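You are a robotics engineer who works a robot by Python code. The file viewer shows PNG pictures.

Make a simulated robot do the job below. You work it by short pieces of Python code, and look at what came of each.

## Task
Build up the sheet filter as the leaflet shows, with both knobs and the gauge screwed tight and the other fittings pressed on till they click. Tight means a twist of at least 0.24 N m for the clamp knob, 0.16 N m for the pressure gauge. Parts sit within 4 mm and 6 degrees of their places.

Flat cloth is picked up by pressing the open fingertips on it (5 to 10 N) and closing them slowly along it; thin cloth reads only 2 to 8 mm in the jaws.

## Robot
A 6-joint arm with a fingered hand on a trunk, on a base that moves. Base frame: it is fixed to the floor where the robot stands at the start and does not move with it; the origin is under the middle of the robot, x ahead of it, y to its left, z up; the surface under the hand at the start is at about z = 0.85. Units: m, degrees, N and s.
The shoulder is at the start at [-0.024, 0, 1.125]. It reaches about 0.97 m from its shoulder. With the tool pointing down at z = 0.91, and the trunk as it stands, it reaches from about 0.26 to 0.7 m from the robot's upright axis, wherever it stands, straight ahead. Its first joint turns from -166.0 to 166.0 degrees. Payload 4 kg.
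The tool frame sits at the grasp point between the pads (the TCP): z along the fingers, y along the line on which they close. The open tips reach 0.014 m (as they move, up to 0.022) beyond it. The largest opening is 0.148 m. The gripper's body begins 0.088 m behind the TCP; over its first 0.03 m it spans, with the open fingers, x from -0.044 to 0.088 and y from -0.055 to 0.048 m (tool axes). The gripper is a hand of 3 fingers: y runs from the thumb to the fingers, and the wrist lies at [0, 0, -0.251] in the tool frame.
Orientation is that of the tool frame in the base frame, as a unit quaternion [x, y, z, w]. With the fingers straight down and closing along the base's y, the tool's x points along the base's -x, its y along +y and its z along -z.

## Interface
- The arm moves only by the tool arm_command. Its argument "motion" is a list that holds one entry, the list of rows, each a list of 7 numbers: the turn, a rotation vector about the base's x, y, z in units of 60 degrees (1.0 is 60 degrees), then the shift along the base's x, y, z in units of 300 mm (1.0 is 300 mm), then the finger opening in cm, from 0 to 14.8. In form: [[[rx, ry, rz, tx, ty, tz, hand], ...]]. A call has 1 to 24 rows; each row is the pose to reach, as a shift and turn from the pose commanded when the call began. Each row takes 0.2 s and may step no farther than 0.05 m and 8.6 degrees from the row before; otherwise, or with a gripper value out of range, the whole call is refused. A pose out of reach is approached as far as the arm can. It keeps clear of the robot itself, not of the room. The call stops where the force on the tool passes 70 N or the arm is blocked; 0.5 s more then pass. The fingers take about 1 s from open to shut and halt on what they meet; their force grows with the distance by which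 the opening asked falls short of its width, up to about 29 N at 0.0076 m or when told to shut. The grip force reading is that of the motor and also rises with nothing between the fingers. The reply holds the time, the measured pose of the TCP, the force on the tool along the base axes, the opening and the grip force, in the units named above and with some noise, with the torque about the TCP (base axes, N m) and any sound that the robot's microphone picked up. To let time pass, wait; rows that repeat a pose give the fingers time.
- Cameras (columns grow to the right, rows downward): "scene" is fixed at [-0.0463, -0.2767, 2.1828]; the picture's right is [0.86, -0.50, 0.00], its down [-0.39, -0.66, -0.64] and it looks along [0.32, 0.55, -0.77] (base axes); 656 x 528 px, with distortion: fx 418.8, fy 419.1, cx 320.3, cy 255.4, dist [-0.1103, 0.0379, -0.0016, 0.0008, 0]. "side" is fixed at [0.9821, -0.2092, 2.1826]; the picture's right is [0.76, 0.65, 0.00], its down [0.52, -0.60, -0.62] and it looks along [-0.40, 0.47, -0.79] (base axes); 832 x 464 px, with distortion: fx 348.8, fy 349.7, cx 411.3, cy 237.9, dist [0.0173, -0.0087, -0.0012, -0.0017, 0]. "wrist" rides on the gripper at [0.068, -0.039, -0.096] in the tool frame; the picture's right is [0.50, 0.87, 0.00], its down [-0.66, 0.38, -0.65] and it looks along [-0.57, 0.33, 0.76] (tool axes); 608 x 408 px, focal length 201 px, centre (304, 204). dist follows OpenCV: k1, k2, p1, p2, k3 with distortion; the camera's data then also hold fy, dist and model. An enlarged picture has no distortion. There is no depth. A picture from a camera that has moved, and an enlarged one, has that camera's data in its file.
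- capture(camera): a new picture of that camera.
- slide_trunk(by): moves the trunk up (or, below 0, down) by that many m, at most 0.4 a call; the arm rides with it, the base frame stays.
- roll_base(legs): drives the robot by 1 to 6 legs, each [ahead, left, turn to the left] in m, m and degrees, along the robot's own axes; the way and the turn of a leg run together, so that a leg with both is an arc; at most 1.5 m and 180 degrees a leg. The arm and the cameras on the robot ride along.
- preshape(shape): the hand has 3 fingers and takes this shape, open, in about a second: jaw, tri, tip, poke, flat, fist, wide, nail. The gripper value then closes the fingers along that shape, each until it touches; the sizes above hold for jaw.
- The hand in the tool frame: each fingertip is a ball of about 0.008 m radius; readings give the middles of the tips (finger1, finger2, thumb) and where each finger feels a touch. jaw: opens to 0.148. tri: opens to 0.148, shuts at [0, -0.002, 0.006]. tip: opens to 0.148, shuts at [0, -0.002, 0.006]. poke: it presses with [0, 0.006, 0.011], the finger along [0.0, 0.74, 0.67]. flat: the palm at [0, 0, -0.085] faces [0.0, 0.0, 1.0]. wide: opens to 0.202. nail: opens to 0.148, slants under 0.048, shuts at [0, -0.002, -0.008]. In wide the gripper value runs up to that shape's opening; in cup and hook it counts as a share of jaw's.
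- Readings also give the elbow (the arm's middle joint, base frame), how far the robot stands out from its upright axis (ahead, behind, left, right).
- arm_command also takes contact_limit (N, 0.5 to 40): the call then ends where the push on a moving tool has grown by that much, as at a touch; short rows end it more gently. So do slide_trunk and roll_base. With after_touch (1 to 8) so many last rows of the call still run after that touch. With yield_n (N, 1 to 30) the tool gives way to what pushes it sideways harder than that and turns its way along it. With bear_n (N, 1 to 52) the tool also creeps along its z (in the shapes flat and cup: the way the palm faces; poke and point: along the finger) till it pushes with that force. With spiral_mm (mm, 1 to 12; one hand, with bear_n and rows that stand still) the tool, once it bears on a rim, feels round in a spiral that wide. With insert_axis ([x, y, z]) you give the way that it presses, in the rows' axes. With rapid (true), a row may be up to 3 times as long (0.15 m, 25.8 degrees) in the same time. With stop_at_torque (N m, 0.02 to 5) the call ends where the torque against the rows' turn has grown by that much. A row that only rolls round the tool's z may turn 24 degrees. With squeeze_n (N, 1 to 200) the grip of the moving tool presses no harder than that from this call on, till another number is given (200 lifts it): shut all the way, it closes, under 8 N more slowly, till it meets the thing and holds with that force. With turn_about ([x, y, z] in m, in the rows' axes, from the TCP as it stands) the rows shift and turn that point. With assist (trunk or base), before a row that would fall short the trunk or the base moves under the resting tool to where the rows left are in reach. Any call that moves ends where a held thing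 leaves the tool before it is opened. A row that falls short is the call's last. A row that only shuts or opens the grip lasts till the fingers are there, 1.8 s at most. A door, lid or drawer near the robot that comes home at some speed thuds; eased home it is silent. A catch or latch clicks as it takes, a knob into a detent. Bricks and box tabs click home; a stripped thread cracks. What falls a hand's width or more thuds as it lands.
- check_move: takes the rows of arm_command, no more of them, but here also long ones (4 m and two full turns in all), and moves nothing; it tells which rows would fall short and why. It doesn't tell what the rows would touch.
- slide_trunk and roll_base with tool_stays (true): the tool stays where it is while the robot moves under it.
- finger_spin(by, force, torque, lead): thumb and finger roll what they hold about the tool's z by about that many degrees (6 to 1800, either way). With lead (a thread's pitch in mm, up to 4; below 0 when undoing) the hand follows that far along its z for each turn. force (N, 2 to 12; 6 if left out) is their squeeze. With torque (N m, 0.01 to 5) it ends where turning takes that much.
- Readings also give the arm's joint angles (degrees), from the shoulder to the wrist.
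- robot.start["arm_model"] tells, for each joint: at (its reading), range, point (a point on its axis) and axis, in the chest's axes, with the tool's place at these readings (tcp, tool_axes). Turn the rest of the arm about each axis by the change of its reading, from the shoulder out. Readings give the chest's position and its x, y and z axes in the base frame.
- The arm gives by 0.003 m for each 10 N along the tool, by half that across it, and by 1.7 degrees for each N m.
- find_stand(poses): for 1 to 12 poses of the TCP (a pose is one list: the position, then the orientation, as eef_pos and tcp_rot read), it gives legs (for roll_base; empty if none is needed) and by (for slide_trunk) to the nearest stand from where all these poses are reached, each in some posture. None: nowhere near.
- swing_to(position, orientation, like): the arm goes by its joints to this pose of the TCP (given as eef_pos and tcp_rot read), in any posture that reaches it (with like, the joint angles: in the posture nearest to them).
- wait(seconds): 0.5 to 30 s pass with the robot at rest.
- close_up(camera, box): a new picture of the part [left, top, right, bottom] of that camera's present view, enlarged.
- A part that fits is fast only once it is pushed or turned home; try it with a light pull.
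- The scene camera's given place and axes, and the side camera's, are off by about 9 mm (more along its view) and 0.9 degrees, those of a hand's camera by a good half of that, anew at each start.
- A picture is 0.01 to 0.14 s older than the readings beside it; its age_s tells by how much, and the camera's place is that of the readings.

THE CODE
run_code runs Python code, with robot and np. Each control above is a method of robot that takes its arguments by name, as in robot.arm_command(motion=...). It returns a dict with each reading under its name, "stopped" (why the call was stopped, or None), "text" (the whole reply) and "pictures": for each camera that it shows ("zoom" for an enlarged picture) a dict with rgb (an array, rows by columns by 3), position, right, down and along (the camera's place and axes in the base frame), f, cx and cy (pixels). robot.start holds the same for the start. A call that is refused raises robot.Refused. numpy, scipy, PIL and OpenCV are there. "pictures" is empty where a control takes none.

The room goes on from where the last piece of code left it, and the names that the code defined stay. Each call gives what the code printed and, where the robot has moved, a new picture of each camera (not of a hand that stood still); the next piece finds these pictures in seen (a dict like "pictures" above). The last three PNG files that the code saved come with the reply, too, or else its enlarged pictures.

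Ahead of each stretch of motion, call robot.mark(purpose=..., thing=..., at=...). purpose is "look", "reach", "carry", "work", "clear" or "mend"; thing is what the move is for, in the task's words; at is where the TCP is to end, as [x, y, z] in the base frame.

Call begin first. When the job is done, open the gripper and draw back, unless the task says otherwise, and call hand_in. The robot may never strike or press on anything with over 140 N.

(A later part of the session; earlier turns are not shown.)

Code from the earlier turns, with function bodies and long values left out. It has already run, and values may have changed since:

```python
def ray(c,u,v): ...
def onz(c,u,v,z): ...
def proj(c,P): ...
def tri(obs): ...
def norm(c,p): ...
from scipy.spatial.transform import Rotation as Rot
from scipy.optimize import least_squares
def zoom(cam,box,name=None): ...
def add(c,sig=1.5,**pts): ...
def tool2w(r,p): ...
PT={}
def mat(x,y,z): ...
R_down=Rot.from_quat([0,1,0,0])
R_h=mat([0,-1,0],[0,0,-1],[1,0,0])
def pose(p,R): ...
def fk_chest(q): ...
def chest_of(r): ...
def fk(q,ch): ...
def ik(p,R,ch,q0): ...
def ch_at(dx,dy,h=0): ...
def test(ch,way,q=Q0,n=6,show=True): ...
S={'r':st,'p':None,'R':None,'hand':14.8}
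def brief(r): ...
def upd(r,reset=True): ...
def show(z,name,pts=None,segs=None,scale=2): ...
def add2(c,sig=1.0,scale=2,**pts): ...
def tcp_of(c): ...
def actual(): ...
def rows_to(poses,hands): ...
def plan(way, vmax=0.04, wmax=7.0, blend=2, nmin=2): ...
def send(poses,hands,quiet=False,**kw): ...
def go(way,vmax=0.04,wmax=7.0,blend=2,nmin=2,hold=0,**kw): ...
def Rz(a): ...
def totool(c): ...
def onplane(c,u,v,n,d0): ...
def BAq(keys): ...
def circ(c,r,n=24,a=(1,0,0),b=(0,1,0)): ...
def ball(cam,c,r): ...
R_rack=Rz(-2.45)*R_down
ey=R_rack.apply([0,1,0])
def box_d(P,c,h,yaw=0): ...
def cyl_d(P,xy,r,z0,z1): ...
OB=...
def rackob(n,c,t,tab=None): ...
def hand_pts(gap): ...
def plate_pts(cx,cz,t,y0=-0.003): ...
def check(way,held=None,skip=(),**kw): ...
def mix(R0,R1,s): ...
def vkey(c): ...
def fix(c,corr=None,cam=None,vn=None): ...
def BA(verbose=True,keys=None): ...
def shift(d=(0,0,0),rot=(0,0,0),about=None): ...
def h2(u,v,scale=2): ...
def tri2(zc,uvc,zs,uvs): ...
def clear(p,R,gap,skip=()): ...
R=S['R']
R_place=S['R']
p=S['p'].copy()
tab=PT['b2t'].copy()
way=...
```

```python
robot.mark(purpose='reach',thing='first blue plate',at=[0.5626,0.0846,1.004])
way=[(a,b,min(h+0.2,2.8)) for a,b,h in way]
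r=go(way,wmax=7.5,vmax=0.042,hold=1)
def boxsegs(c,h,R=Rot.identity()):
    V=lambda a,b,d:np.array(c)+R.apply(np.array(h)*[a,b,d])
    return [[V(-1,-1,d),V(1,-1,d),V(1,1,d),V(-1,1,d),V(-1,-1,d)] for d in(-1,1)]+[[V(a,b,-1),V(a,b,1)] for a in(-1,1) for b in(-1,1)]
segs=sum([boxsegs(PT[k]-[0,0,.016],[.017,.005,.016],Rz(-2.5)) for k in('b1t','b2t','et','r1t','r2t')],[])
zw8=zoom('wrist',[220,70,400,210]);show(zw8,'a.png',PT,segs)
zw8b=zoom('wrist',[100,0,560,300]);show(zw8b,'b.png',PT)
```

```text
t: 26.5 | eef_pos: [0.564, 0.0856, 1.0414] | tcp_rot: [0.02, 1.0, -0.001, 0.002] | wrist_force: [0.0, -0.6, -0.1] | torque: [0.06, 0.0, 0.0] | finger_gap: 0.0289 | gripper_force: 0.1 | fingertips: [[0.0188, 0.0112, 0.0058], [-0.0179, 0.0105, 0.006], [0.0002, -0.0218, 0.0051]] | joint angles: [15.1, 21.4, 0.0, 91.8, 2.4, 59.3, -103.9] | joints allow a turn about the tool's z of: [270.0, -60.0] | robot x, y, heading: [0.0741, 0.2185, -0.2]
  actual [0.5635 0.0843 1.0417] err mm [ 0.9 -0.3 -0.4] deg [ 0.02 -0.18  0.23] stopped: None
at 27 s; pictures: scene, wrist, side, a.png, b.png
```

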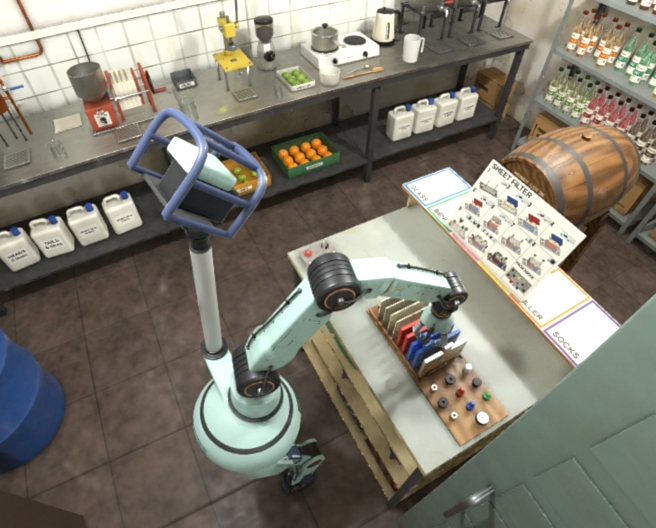

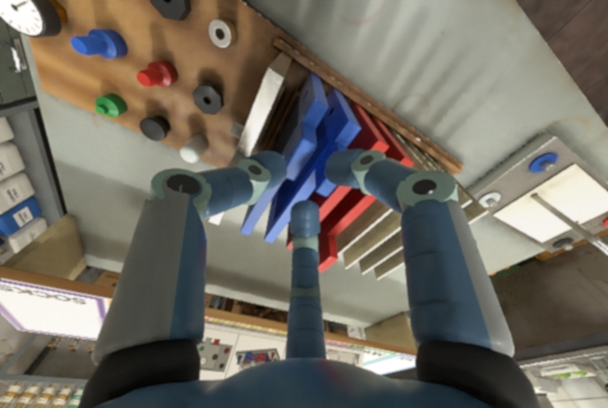

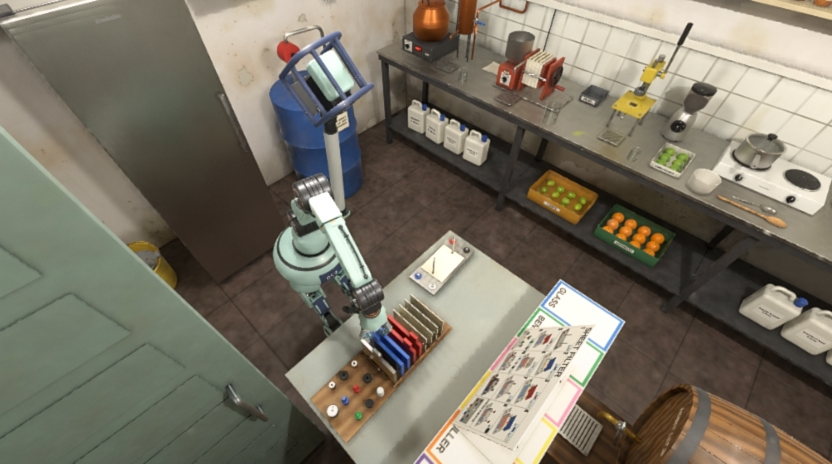

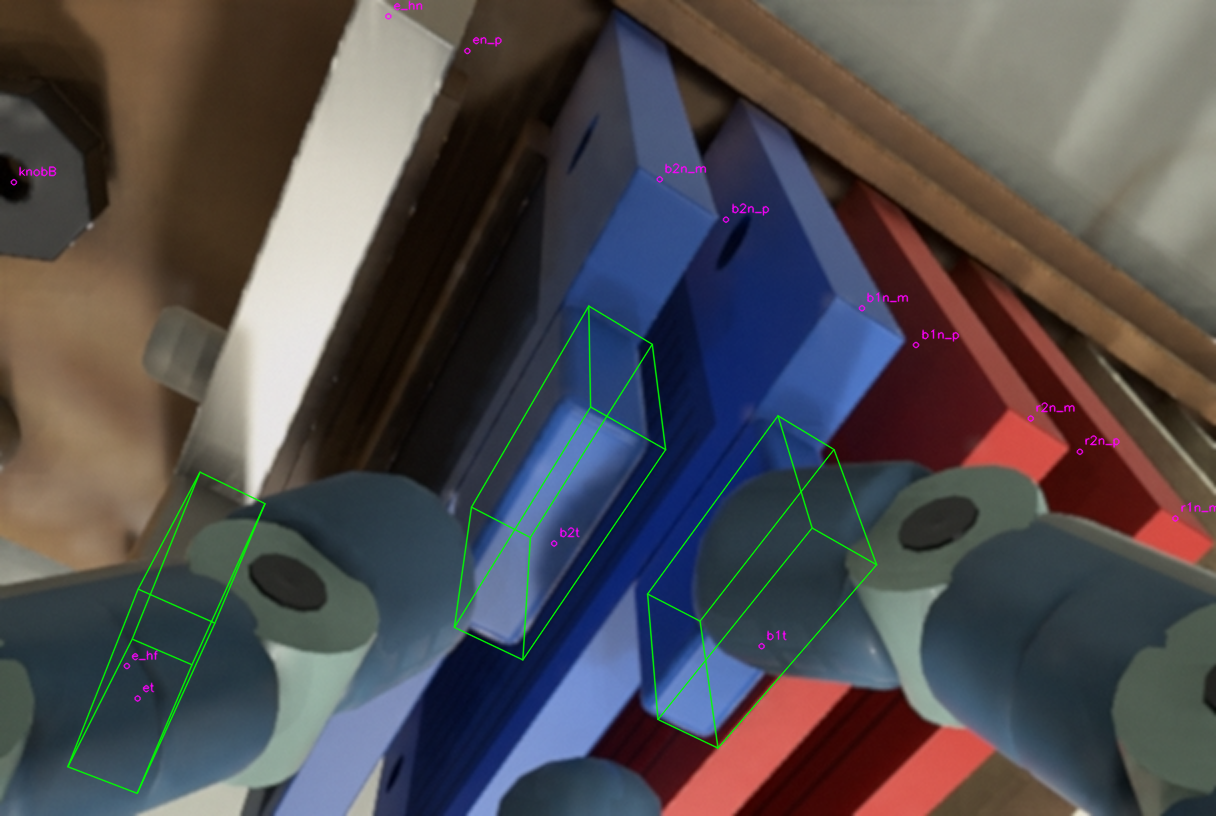

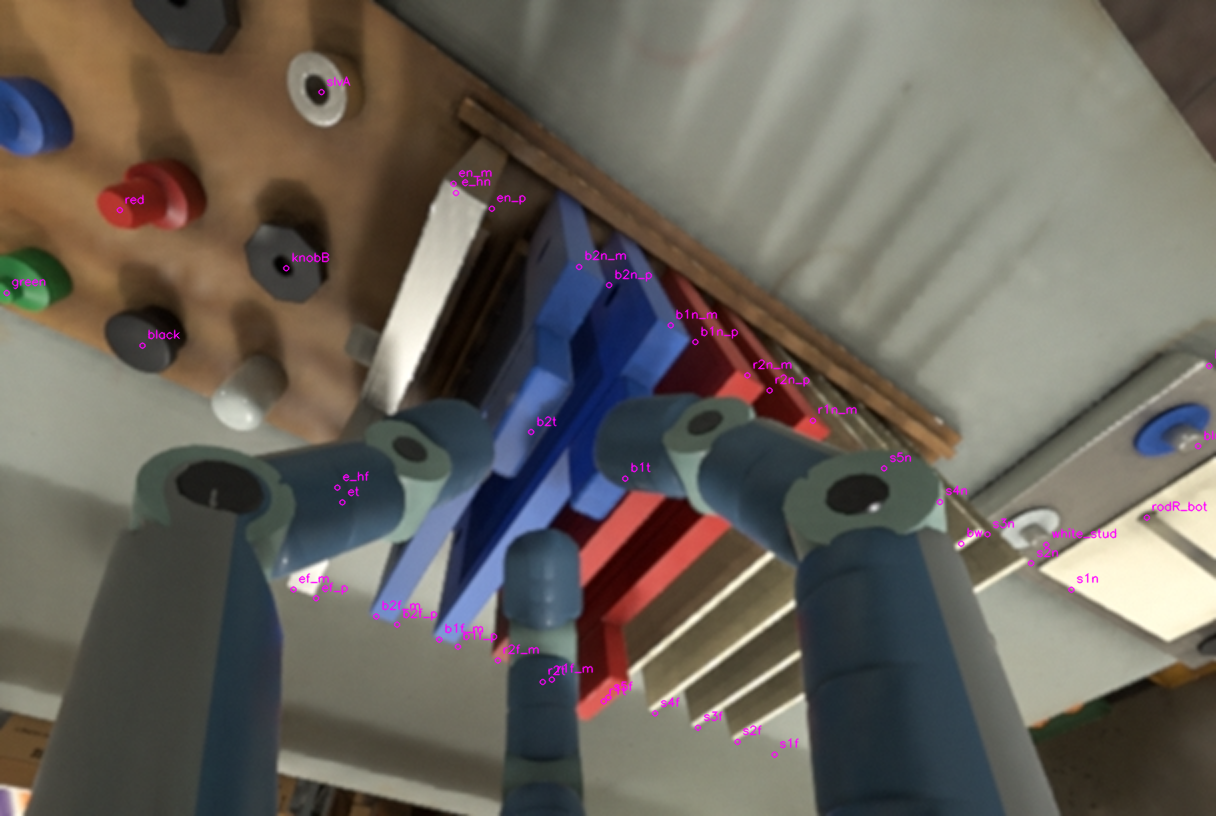

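```python
add2(zw8,1.5,b2n_m=(640,168),b2n_p=(716,217),b1n_m=(836,295),b1n_p=(905,342),r2n_m=(1009,409),r2n_p=(1068,447),en_p=(455,47))
add2(zw8b,1.0,slvA=(317,90),knobB=(282,265),red=(114,207),black=(137,342),s4f=(647,707),s3f=(692,722),s2f=(733,736),b2f_m=(370,612),b2f_p=(394,622),b1f_m=(434,636),b1f_p=(455,645))
BA(keys=['b1','b2','r2','r1','rodR_top','rodL_top','en','et'])
f8=fix(zw8);ct=totool(zw8)
for uv in [(566,396),(648,443),(519,650),(459,622)]:
    P=onz(f8,*h2(*uv),PT['b2n_m'][2]+0.032);print(P, R_rack.inv().apply(P-S['p'])*1e3)
```

```text
side [ 0.6  2.9 -2.1] [ 0.51 -0.11 -0.1 ] sd [3.1 3.  3.4] [0.12 0.13 0.11]
scene [10.3  4.2  7. ] [-0.26 -0.09 -0.24] sd [3.2 2.9 3.6] [0.11 0.12 0.12]
wrist [-0.5  3.5  2.2] [-0.21  0.03 -0.11] sd [0.8 0.8 2. ] [0.11 0.08 0.12]
  view (np.float64(0.3758), np.float64(0.1868), np.float64(1.1993)) [-0.3  0.4 -0.2] [-0.04 -0.01  0.05]
  view (np.float64(0.4502), np.float64(0.4034), np.float64(1.1993)) [ 0.4 -0.1  0.1] [ 0.05 -0.01 -0.11]
  view (np.float64(0.5531), np.float64(0.2918), np.float64(1.1107)) [-0.2 -0.2 -0.6] [ 0.01 -0.05  0.01]
  view (np.float64(0.5531), np.float64(0.2938), np.float64(1.0728)) [-0.6 -0.9  0.7] [-0.01  0.03  0.04]
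  view (np.float64(0.3534), np.float64(0.491), np.float64(1.0699)) [-0.1  0.3  0.9] [ 0.05 -0.05 -0.02]
  view (np.float64(0.4939), np.float64(0.0477), np.float64(1.1375)) [ 0.8  0.6 -0.7] [-0.08  0.1   0.01]
b1f_m        [0.697  0.0995 0.9808] sd [1.7 1.4 1.8] res [1.4, 1.1, 0.3]
b1f_p        [0.6983 0.1097 0.9808] sd [1.6 1.4 1.8] res [0.2, 1.3, 0.9]
b1n_m        [0.5289 0.1066 0.9793] sd [1.4 1.4 2.1] res [0.6, 3.4, 1.8]
b1n_p        [0.5293 0.1173 0.9807] sd [1.4 1.4 2. ] res [1.8, 0.5, 1.1]
b1t          [0.5639 0.1107 1.0111] sd [1.5 1.4 2. ] res [0.5, 0.5]
b2f_m        [0.6961 0.0685 0.9796] sd [1.7 1.4 1.8] res [1.3, 0.4, 0.7]
b2f_p        [0.6972 0.0791 0.9797] sd [1.7 1.4 1.8] res [0.4, 0.4, 0.6]
b2n_m        [0.5276 0.0753 0.9807] sd [1.4 1.3 2.1] res [0.5, 1.7, 0.8]
b2n_p        [0.5281 0.0863 0.9801] sd [1.4 1.4 2.2] res [2.3, 0.2, 1.1]
b2t          [0.5629 0.0798 1.0116] sd [1.5 1.4 2. ] res [0.5, 0.5]
en_m         [0.5264 0.0385 0.9791] sd [1.5 1.5 2.1] res [0.4, 0.4]
en_p         [0.527  0.0496 0.978 ] sd [1.4 1.3 2. ] res [0.6, 0.7, 0.5]
et           [0.6107 0.0409 1.0111] sd [1.5 1.4 2. ] res [0.5, 0.5]
r1f_m        [0.6994 0.1614 0.9814] sd [1.6 1.4 1.6] res [1.5, 1.9, 0.4]
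r1n_m        [0.5321 0.1683 0.9791] sd [1.5 1.5 2.2] res [1.6, 1.5]
r1t          [0.6656 0.1679 1.0106] sd [1.6 1.4 2. ] res [1.0, 1.0]
r2f_m        [0.6978 0.1304 0.9814] sd [1.7 1.5 2.2] res [2.0, 2.1]
r2n_m        [0.5302 0.1373 0.9797] sd [1.4 1.4 1.9] res [0.8, 1.2, 0.9]
r2n_p        [0.5305 0.1478 0.9805] sd [1.4 1.4 1.9] res [1.7, 0.2, 0.7]
r2t          [0.664  0.1371 1.0115] sd [1.6 1.4 2. ] res [0.4, 0.4]
rodL_top     [0.5042 0.6289 0.9915] sd [1.4 1.7 1.4] res [1.1, 1.7, 0.1]
rodR_top     [0.5053 0.4854 0.9916] sd [1.3 1.3 1.4] res [1.3, 2.2, 2.7, 2.1, 0.7, 0.8, 1.2, 0.6, 0.1]
[0.5454 0.0744 1.0127] [ 16.7872 -10.9646  29.4279]
[0.5459 0.0852 1.0127] [16.7312 -0.0699 29.4279]
[0.5786 0.0849 1.0127] [-15.9806   0.9528  29.4279]
[0.5783 0.0761 1.0127] [-16.0536  -7.7732  29.4279]
at 27 s; pictures: none, as the robot has not moved
```

```python
p=S['p']+R_rack.apply([0.0004,0.0006,0]);p[2]=1.003
r=go([(p,R_rack,2.7)],vmax=0.012,contact_limit=5)
if not r['stopped']:
    r=send([(p,R_rack)]*3,[0,0,0])
zw9=zoom('wrist',[200,70,410,260],'a.png')
```

```text
t: 28.7 | eef_pos: [0.562, 0.0851, 1.0028] | tcp_rot: [0.02, 1.0, -0.001, 0.002] | wrist_force: [0.3, 0.6, -0.5] | torque: [-0.06, 0.02, -0.07] | finger_gap: 0.0271 | gripper_force: 0.0 | fingertips: [[0.018, 0.0105, 0.0051], [-0.0189, 0.0116, 0.0074], [-0.0003, -0.0209, 0.0055]] | joint angles: [14.8, 23.8, 0.0, 94.9, 2.4, 53.7, -103.8] | joints allow a turn about the tool's z of: [270.0, -60.0] | robot x, y, heading: [0.0741, 0.2185, -0.2]
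  actual [0.5623 0.0866 1.0023] err mm [ 0.   1.4 -0.7] deg [-0.03 -0.28  0.15] stopped: None
t: 30.0 | eef_pos: [0.5618, 0.0853, 1.003] | tcp_rot: [0.02, 1.0, -0.001, 0.002] | wrist_force: [-0.4, 0.2, -0.1] | mean force: [0.19, -0.02, -0.06] | torque: [-0.01, 0.0, -0.03] | finger_gap: 0.0159 | gripper_force: 25.8 | fingertips: [[0.0072, 0.0049, 0.0068], [-0.0133, 0.0071, 0.005], [0.0, -0.0193, 0.0061]] | touch: [[0.0068, -0.0018, 0.0057], -, [0.0004, -0.0141, 0.0061]] | joint angles: [14.8, 23.8, 0.0, 95.0, 2.4, 53.7, -103.8] | joints allow a turn about the tool's z of: [270.0, -60.0] | robot x, y, heading: [0.0741, 0.2185, -0.2]
  actual [0.5621 0.0868 1.0025] err mm [-0.2  1.6 -0.5] deg [-0.03 -0.27  0.15] stopped: None
at 30 s; pictures: scene, wrist, side, a.png
```

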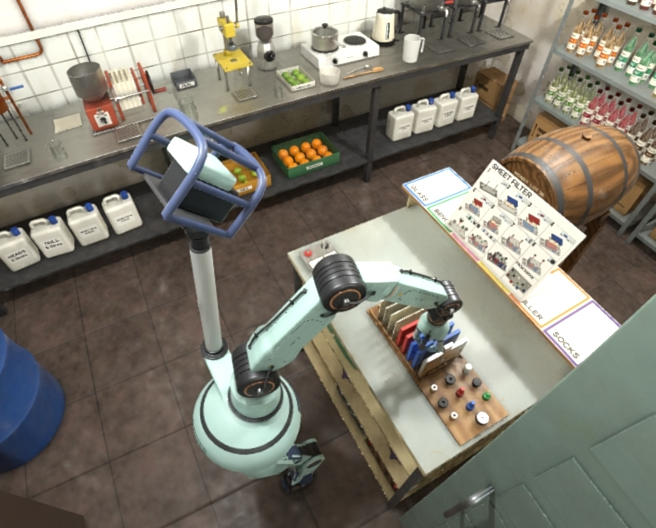

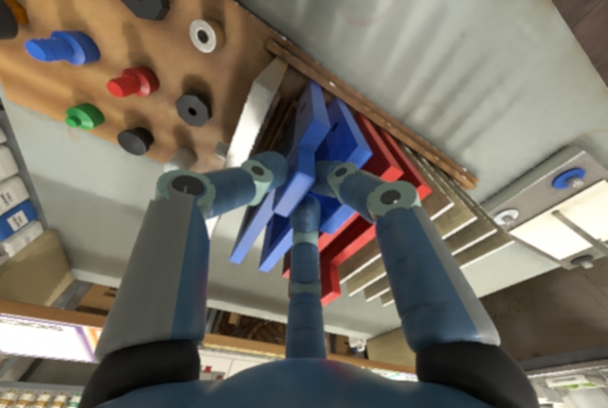

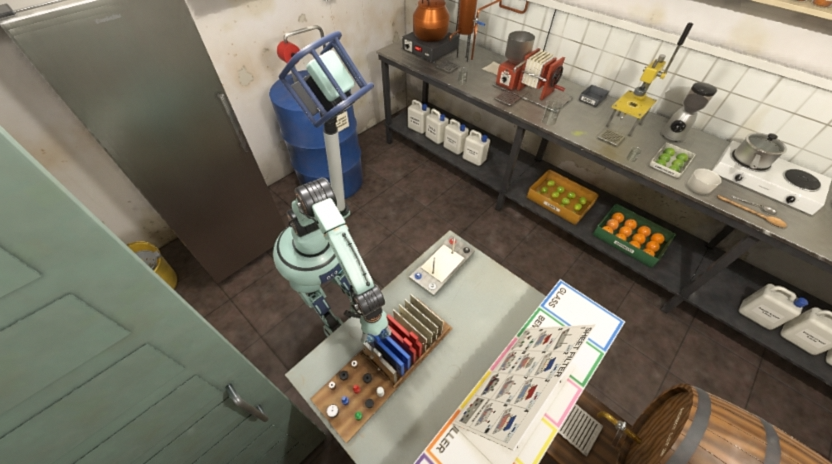

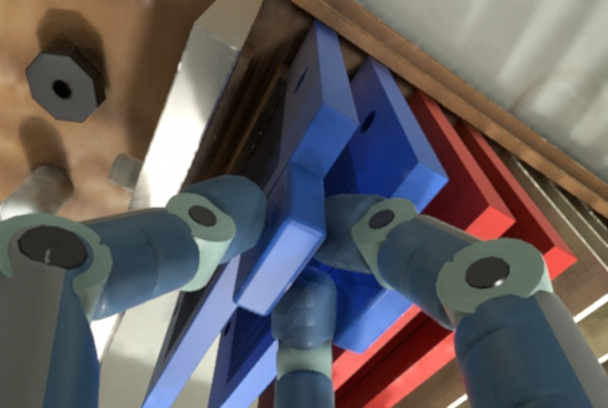

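```python
robot.mark(purpose='carry',thing='first blue plate',at=[0.422,0.507,0.888])
for k in('b2','b2t'): OB.pop(k)
p=S['p'].copy()
r=go([(p+[0,0,0.04],R_rack,0),(p+[-0.02,0.001,0.165],R_rack,0)],vmax=0.025)
zc9=zoom('scene',[385,265,475,350],'b.png')
zw9=zoom('wrist',[200,70,410,290],'a.png')
```

```text
t: 32.3 | eef_pos: [0.5436, 0.0851, 1.1668] | tcp_rot: [0.02, 1.0, -0.001, 0.001] | wrist_force: [0.9, -0.3, -2.5] | torque: [0.03, 0.08, 0.05] | finger_gap: 0.0157 | gripper_force: 29.7 | fingertips: [[0.0028, 0.0044, 0.0035], [-0.0066, 0.0049, 0.0029], [0.0003, -0.0171, 0.0051]] | touch: [-, -, [0.0, -0.0122, 0.0048]] | joint angles: [16.1, 12.8, 0.0, 83.8, 2.1, 76.0, -104.2] | joints allow a turn about the tool's z of: [270.0, -60.0] | robot x, y, heading: [0.0741, 0.2185, -0.2]
  actual [0.5418 0.0863 1.1688] err mm [-0.4  0.1  0.8] deg [-0.08 -0.07  0.22] stopped: None
at 32 s; pictures: scene, wrist, side, b.png, a.png
```

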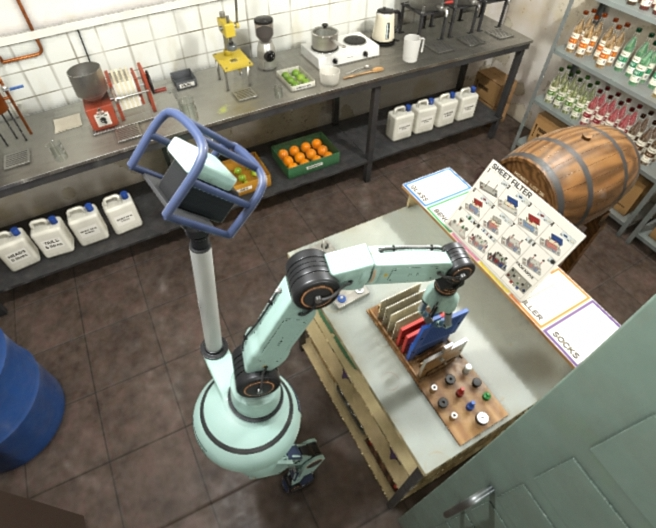

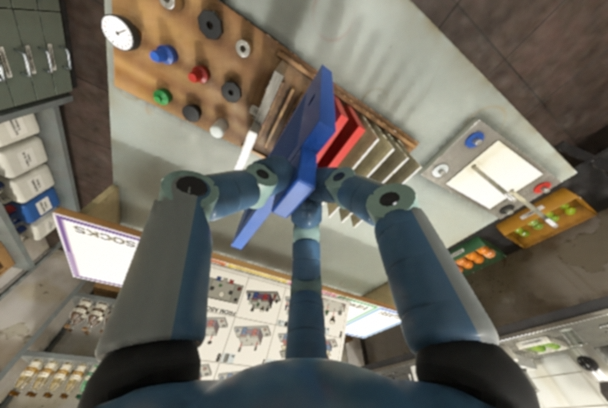

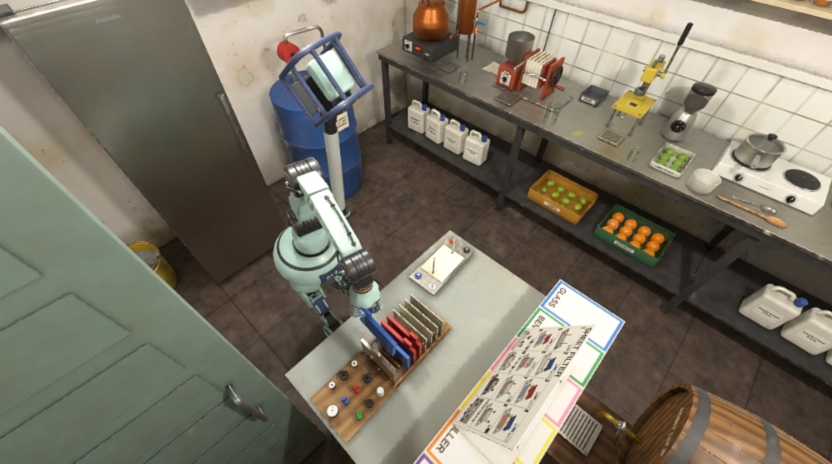

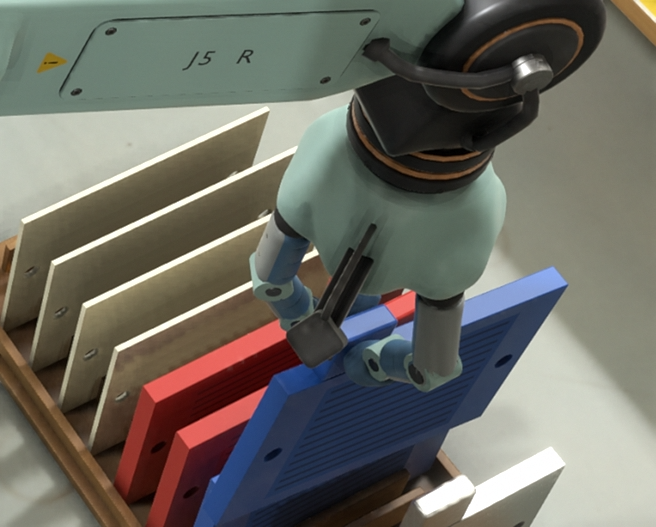

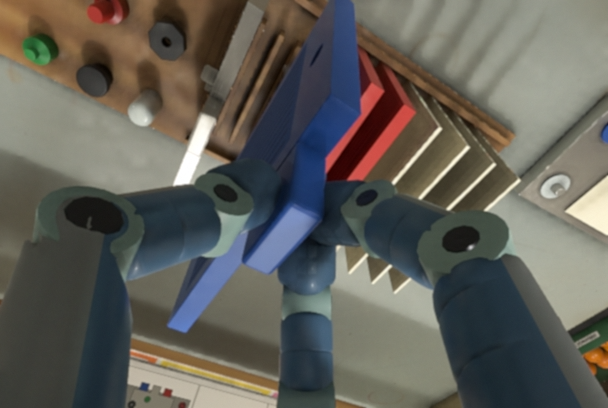

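```python
zw9=zoom('wrist',[215,55,395,260]);show(zw9,'a.png')
show(zc9,'b.png')
zs9=zoom('side',[335,285,425,375]);show(zs9,'c.png')
```

```text
at 32 s; pictures: a.png, b.png, c.png
```

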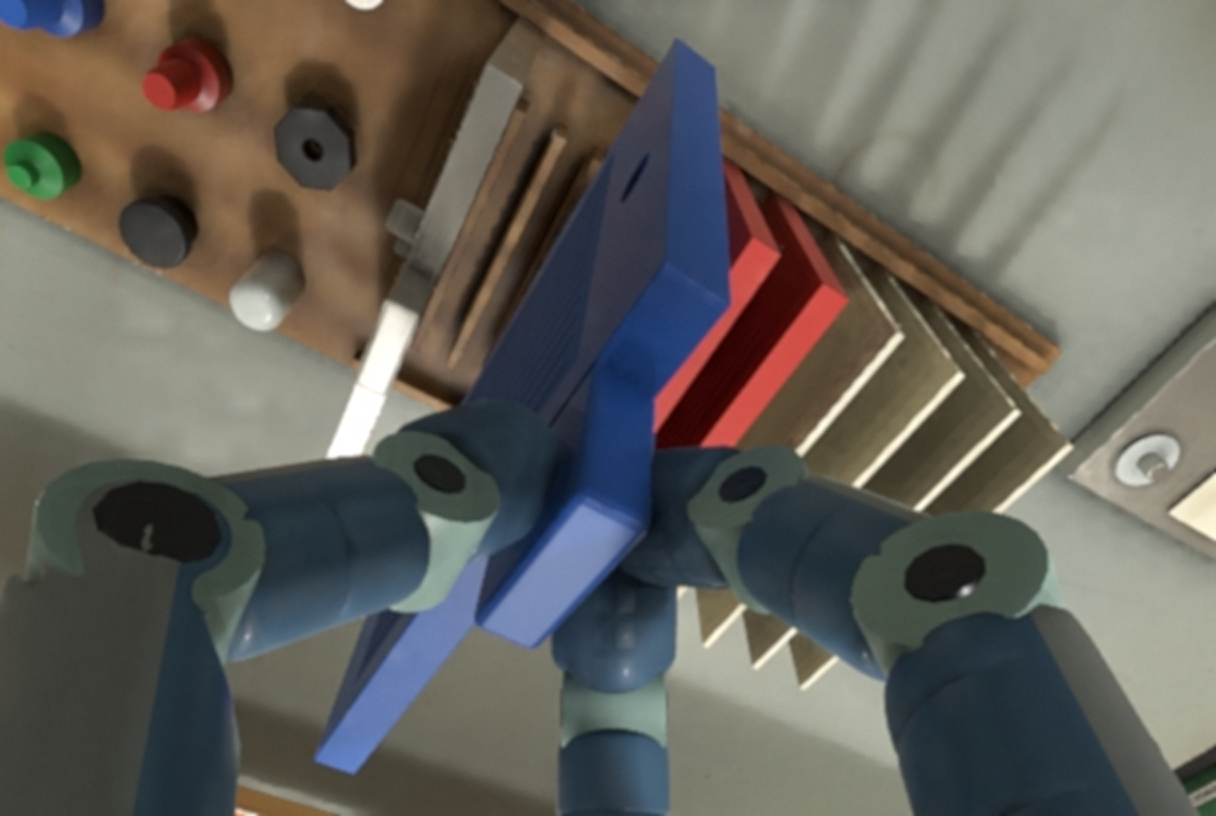

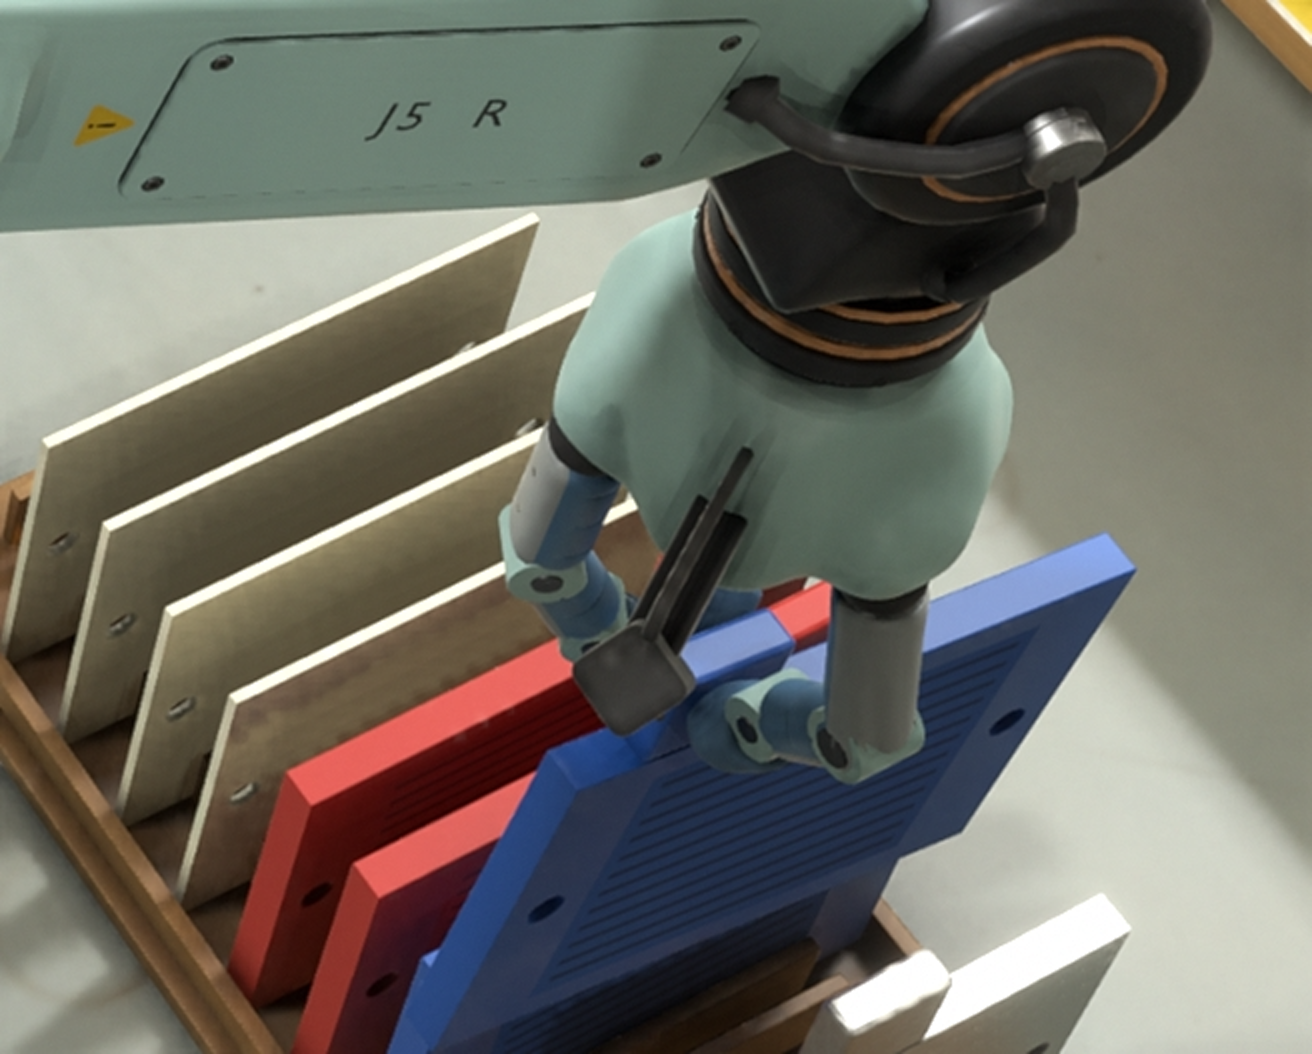

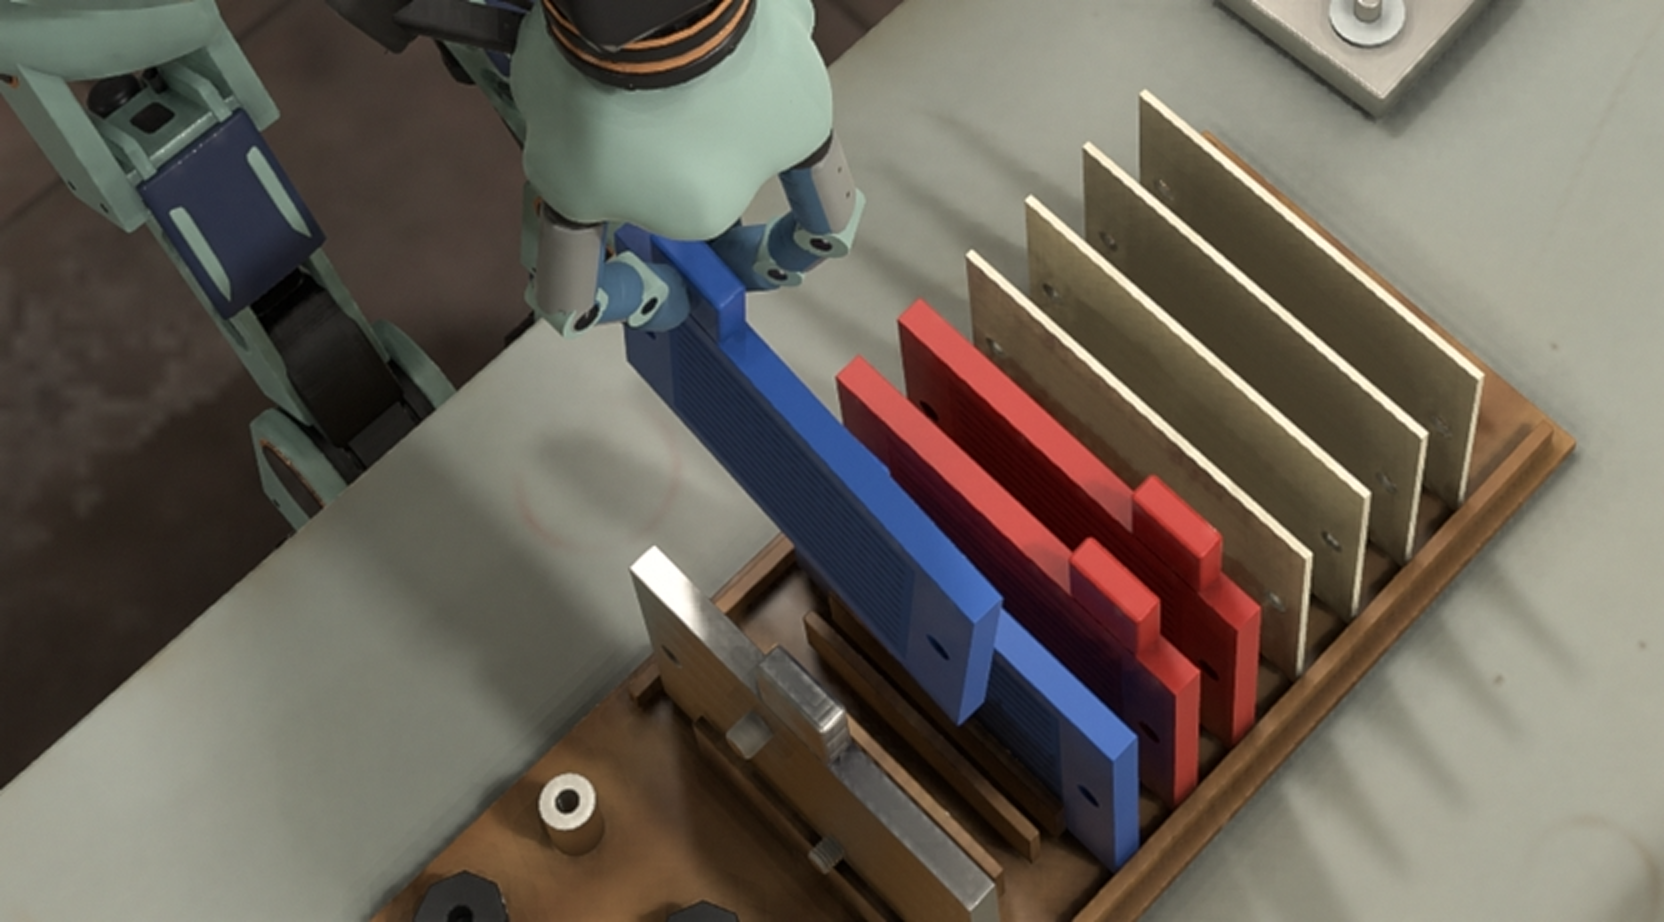

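```python
def mp(n,t):
    y=-t/2 if n[-1]=='t' else t/2
    if n[0]=='h': return np.array([0.0718*(1 if n[1]=='R' else -1),y,0])
    return np.array([0.0846*(1 if n[1]=='R' else -1),y,0.0597*(-1 if n[0]=='F' else 1)])
def fitplate(obs,t,p0,R0,free_t=False,verbose=True,tcp=None):
    # obs: list of (zoom, {name:(u,v)}) at scale 2; wrist pose gets its own small slack
    def f(x):
        R=R0*Rot.from_rotvec(x[3:6]);p=p0+x[:3];tt=t+(x[6] if free_t else 0);out=[]
        for c,d in obs:
            cf=fix(c);P=p+R.apply(np.array([mp(n,tt) for n in d]))
            if c['cam']=='wrist':
                P=cf['position']+Rot.from_rotvec(x[10:13]).apply(P-cf['position'])+x[7:10]
            out.append(((proj(cf,P)-np.array([h2(*uv) for uv in d.values()]))/(1.5 if c['cam']=='wrist' else 0.8)).ravel())
        out.append(np.r_[x[6]/1e-3,x[7:10]/1e-3,x[10:13]/0.002]);return np.concatenate(out)
    s=least_squares(f,np.zeros(13),x_scale=1e-3,loss='soft_l1',f_scale=2);x=s.x
    R=R0*Rot.from_rotvec(x[3:6]);p=p0+x[:3]
    tp,tR=tcp or (S['p'],S['R'])
    if verbose:
        print('centre',p,'t',t+x[6],'rms',np.sqrt(np.mean(s.fun**2)).round(2),'max',np.abs(s.fun).max().round(1),'slack',(x[7:10]*1e3).round(1))
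        print(' in tool mm',(tR.inv().apply(p-tp)*1e3).round(1),'rot deg',np.degrees((tR.inv()*R).as_rotvec()).round(2))
    return p,R
pP,RP=fitplate([(zw9,dict(FRt=(667,263),FRb=(729,303),BRt=(677,38),BRb=(716,67),FLt=(315,760),FLb=(353,773),hRt=(635,178))),
(zc9,dict(FRt=(578,789),FRb=(549,752),FLt=(1136,570),FLb=(1106,532),BLt=(961,832),hRt=(545,908),hLt=(1007,721))),
(zs9,dict(FLt=(975,622),FLb=(1002,598),BLt=(959,724),hLt=(937,646),BRt=(626,358)))],0.011,S['p']+S['R'].apply([-0.05,-0.005,0.083]),S['R'],True)
```

```text
centre [0.5824 0.0768 1.0795] t 0.011174615947290962 rms 0.57 max 1.6 slack [0.3 0.4 0.7]
 in tool mm [-40.6  -7.7  88.5] rot deg [-0.47  7.48  1.77]
at 32 s; pictures: none, as the robot has not moved
```

```python
com=np.array([-0.0406,-0.0077,0.0885])-[0,-0.006,0.006]
for s in np.linspace(0,1,9):
    g=mix(R_rack,R_place,s).inv().apply([0,0,-1]);print(round(s,2),g.round(2),np.cross(com,g*2.35).round(3))
```

```text
0.0 [0. 0. 1.] [-0.004  0.095  0.   ]
0.12 [0.14 0.16 0.98] [-0.035  0.121 -0.015]
0.25 [0.25 0.33 0.91] [-0.068  0.136 -0.031]
0.38 [0.32 0.51 0.8 ] [-0.101  0.139 -0.047]
0.5 [0.34 0.67 0.66] [-0.132  0.13  -0.062]
0.62 [0.32 0.81 0.5 ] [-0.158  0.109 -0.076]
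0.75 [0.25 0.91 0.33] [-0.178  0.079 -0.086]
0.88 [0.14 0.98 0.15] [-0.19   0.041 -0.093]
1.0 [-0.01  1.   -0.01] [-0.194 -0.002 -0.095]
at 32 s; pictures: none, as the robot has not moved
```

```python
def Rturn(s,yaw1=90.5,pitch1=90,yaw0=-2.45,sy=None):
    sy=s if sy is None else sy
    return Rz(yaw0+(yaw1-yaw0)*sy)*R_down*Rot.from_euler('x',pitch1*s,degrees=True)
print((Rturn(1)*R_h.inv()).as_rotvec(degrees=True),Rturn(0.5).inv().apply([0,0,-1]))
def held_pts(p,R,t,tab=None):
    P,rr=plate_pts(0,0,t,0)
    if tab is not None: P=np.r_[P,[[tab+x,0,z] for x in np.linspace(-.017,.017,8) for z in np.linspace(-.092,-.06,8)]]
    return S['R'].inv().apply(p+R.apply(P)-S['p']),rr
held=held_pts(pP,RP,0.011,0.05)
p=S['p'].copy()
def curve(pts,s):
    pts=np.array(pts,float)
    while len(pts)>1: pts=pts[:-1]*(1-s)+pts[1:]*s
    return pts[0]
ctrl=[p,[0.50,0.25,1.17],[0.44,0.42,1.13],[0.42,0.50,1.06]]
way=[(curve(ctrl,s),Rturn(s),0) for s in np.linspace(0,1,13)[1:]]
check(way,held,wmax=6,vmax=0.03,blend=0)
```

```text
[0.  0.  0.5] [0.     0.7071 0.7071]
rows 24 ikerr 0.0 qend [ -66.   33.    0.  141. -115.   95.   -5.] max dq [5. 4. 0. 4. 6. 5. 5.] min|q6| 65.0
   [(('held', 'r2t'), np.float64(-3.3), 3), (('held', 'r1t'), np.float64(0.5), 5), (('held', 'b1t'), np.float64(2.7), 2), (('held', 'et'), np.float64(24.0), 0), (('held', 'b1'), np.float64(25.4), 2), (('held', 'r2'), np.float64(27.8), 3)]
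at 32 s; pictures: none, as the robot has not moved
```

```python
ctrl=[p,[0.47,0.15,1.24],[0.45,0.42,1.15],[0.425,0.50,1.06]]
way=[(curve(ctrl,s),Rturn(s),0) for s in np.linspace(0,1,13)[1:]]
check(way,held,wmax=6,vmax=0.03,blend=0)
check(way[:8],held,wmax=6,vmax=0.03,blend=0)
```

```text
rows 24 ikerr 0.0 qend [ -65.   33.    0.  141. -116.   95.   -6.] max dq [6. 5. 0. 4. 6. 5. 6.] min|q6| 65.0
   [(('held', 'et'), np.float64(22.2), 0), (('held', 'b1t'), np.float64(25.0), 0), (('held', 'r2t'), np.float64(31.2), 5), (('held', 'e'), np.float64(35.2), 0), (('held', 'b1'), np.float64(37.8), 0), (('held', 'r1t'), np.float64(40.5), 6)]
rows 16 ikerr 0.0 qend [-54.   1.   0. 131. -77.  69. -48.] max dq [6. 3. 0. 4. 6. 2. 6.] min|q6| 65.0
   [(('held', 'et'), np.float64(22.2), 0), (('held', 'b1t'), np.float64(25.0), 0), (('held', 'r2t'), np.float64(31.0), 4), (('held', 'e'), np.float64(35.2), 0), (('held', 'b1'), np.float64(37.8), 0), (('held', 'r1t'), np.float64(40.6), 6)]
at 32 s; pictures: none, as the robot has not moved
```

```python
r=go(way[:8],wmax=6,vmax=0.03,blend=0)
zw10=zoom('wrist',[215,55,395,260]);show(zw10,'a.png')
```

```text
t: 35.8 | eef_pos: [0.4496, 0.3728, 1.1441] | tcp_rot: [-0.431, 0.753, -0.432, 0.246] | wrist_force: [0.3, -0.4, -2.0] | torque: [0.0, 0.14, 0.03] | finger_gap: 0.0157 | gripper_force: 28.5 | fingertips: [[0.0028, 0.0044, 0.0035], [-0.0066, 0.0049, 0.0029], [0.0003, -0.0171, 0.0051]] | touch: [-, -, [0.0003, -0.0117, 0.0044]] | joint angles: [-54.1, 1.2, 0.0, 130.6, -76.3, 69.3, -48.1] | joints allow a turn about the tool's z of: [220.0, -120.0] | robot x, y, heading: [0.0741, 0.2185, -0.2]
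  actual [0.4492 0.3734 1.1433] err mm [-1.2  2.  -0.7] deg [0.09 0.2  0.03] stopped: None
at 36 s; pictures: scene, wrist, side, a.png
```

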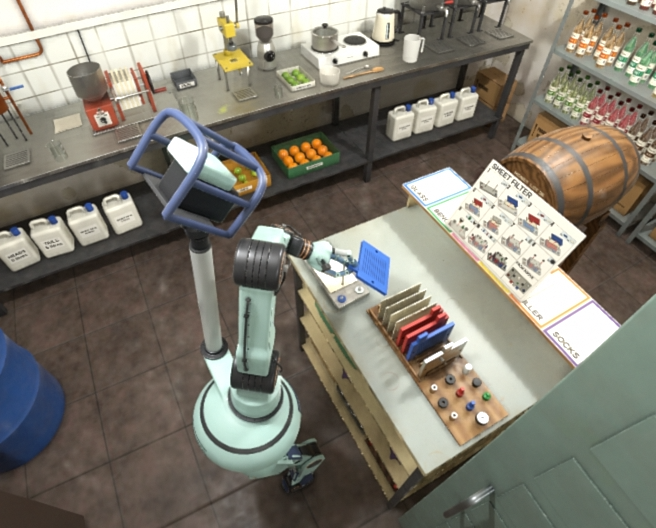

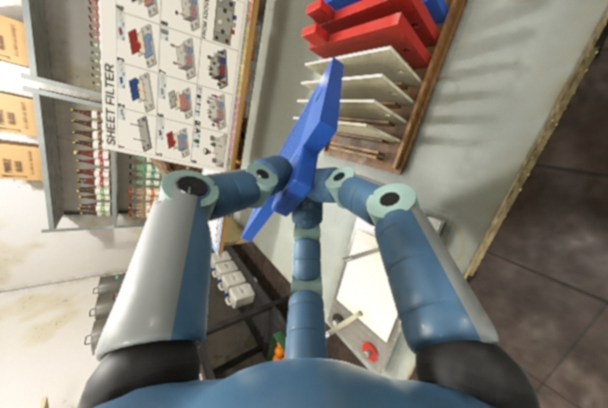

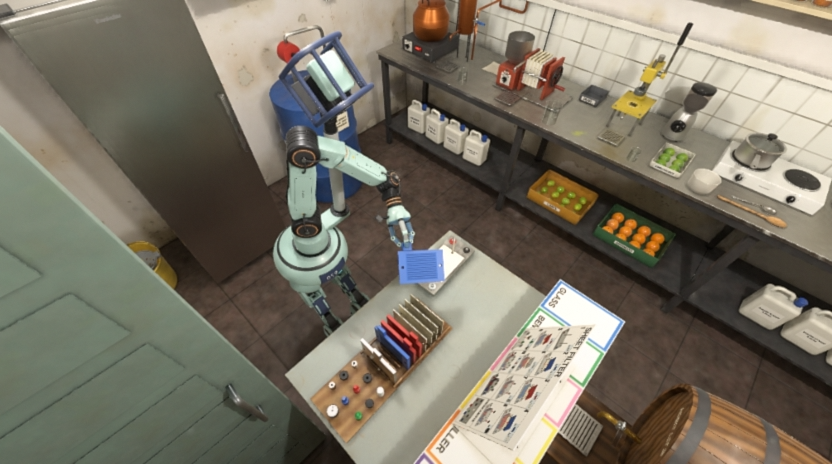

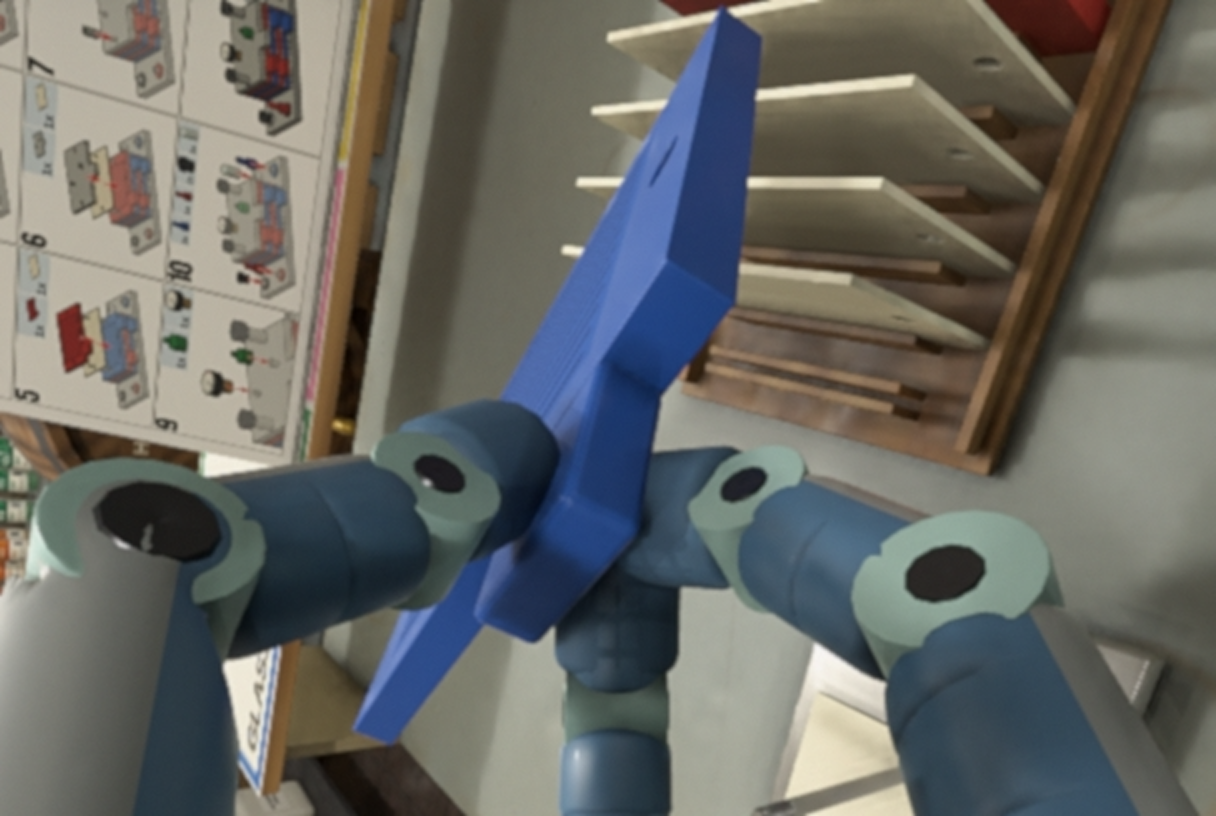

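```python
pP,RP=fitplate([(zw10,dict(FRt=(667,260),FRb=(735,301),BRt=(723,6),BRb=(762,38),FLt=(353,729),FLb=(391,744),hRt=(663,163)))],0.0112,S['p']+S['R'].apply([-0.04,-0.005,0.088]),S['R'])
```

```text
centre [0.5358 0.3623 1.098 ] t 0.0112 rms 0.25 max 0.7 slack [ 0. -0.  0.]
 in tool mm [-35.5   0.8  90.7] rot deg [-3.64 12.14 -0.38]
at 36 s; pictures: none, as the robot has not moved
```

```python
RC=(PT['rodL_top']+PT['rodR_top'])/2
R_pl=Rz(0.4)*R_h
def inhand(pP,RP): return S['R'].inv().apply(pP-S['p']),S['R'].inv()*RP
def tool_for(ih,z,dxy=(0,0),Rp=None):
    Rt=(Rp or R_pl)*ih[1].inv();return np.array([RC[0]+dxy[0],RC[1]+dxy[1],z])-Rt.apply(ih[0]),Rt
ih=inhand(pP,RP)
pt,Rt=tool_for(ih,1.025);print(pt,Rt.apply([0,0,1]))
held=held_pts(pP,RP,0.011,0.05)
p=S['p'].copy()
ctrl=[p,[0.43,0.47,1.10],pt]
way=[(curve(ctrl,s),mix(S['R'],Rt,min(1,s*1.2)),0) for s in np.linspace(0,1,7)[1:]]
check(way,held,wmax=6,vmax=0.03,blend=0)
pl,_=tool_for(ih,0.893)
check(way+[(pl,Rt,0)],held,skip=('rodL','rodR'),wmax=6,vmax=0.03,blend=0)
poses,hs=plan(way+[(pl,Rt,0)],wmax=6,vmax=0.03,blend=0)
print(robot.check_move(motion=[rows_to(poses,hs)])['text'])
```

```text
[0.4241 0.5028 1.0201] [0.9742 0.2167 0.0637]
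rows 12 ikerr 3.3 qend [ -58.   43.    0.  145. -133.  107.    4.] max dq [2. 6. 0. 3. 7. 8. 7.] min|q6| 69.0
   [(('held', 'rodR'), np.float64(27.5), 11), (('held', 'rodL'), np.float64(27.5), 11), (('hand', 'rodR'), np.float64(66.7), 11), (('held', 's2'), np.float64(83.6), 0), (('held', 's3'), np.float64(87.9), 0), (('held', 's4'), np.float64(94.4), 0)]
rows 16 ikerr 3.6 qend [ -55.   68.    0.  131. -133.  115.   12.] max dq [2. 6. 0. 3. 7. 7. 7.] min|q6| 69.0
   [(('hand', 'table'), np.float64(-1.5), 15), (('hand', 'base'), np.float64(1.9), 15), (('held', 'base'), np.float64(12.7), 15), (('held', 'table'), np.float64(33.5), 15), (('held', 's2'), np.float64(83.6), 0), (('held', 's3'), np.float64(87.9), 0)]
would fall short: row 3, 4, 5, 6, 7, 8, 9, 10, 11, 12, 13, 14, 15, 16 (row 3: the arm would meet the robot's body; short by 0.003 m and 1.0 degrees; another posture of the arm reaches the last pose; with assist the robot looks for a place from which the rows are in reach)
fingertips at the last pose, as now bent (base frame): [[0.429, 0.502, 0.883], [0.426, 0.511, 0.883], [0.428, 0.505, 0.905]]
at 36 s; pictures: scene, wrist, side
```

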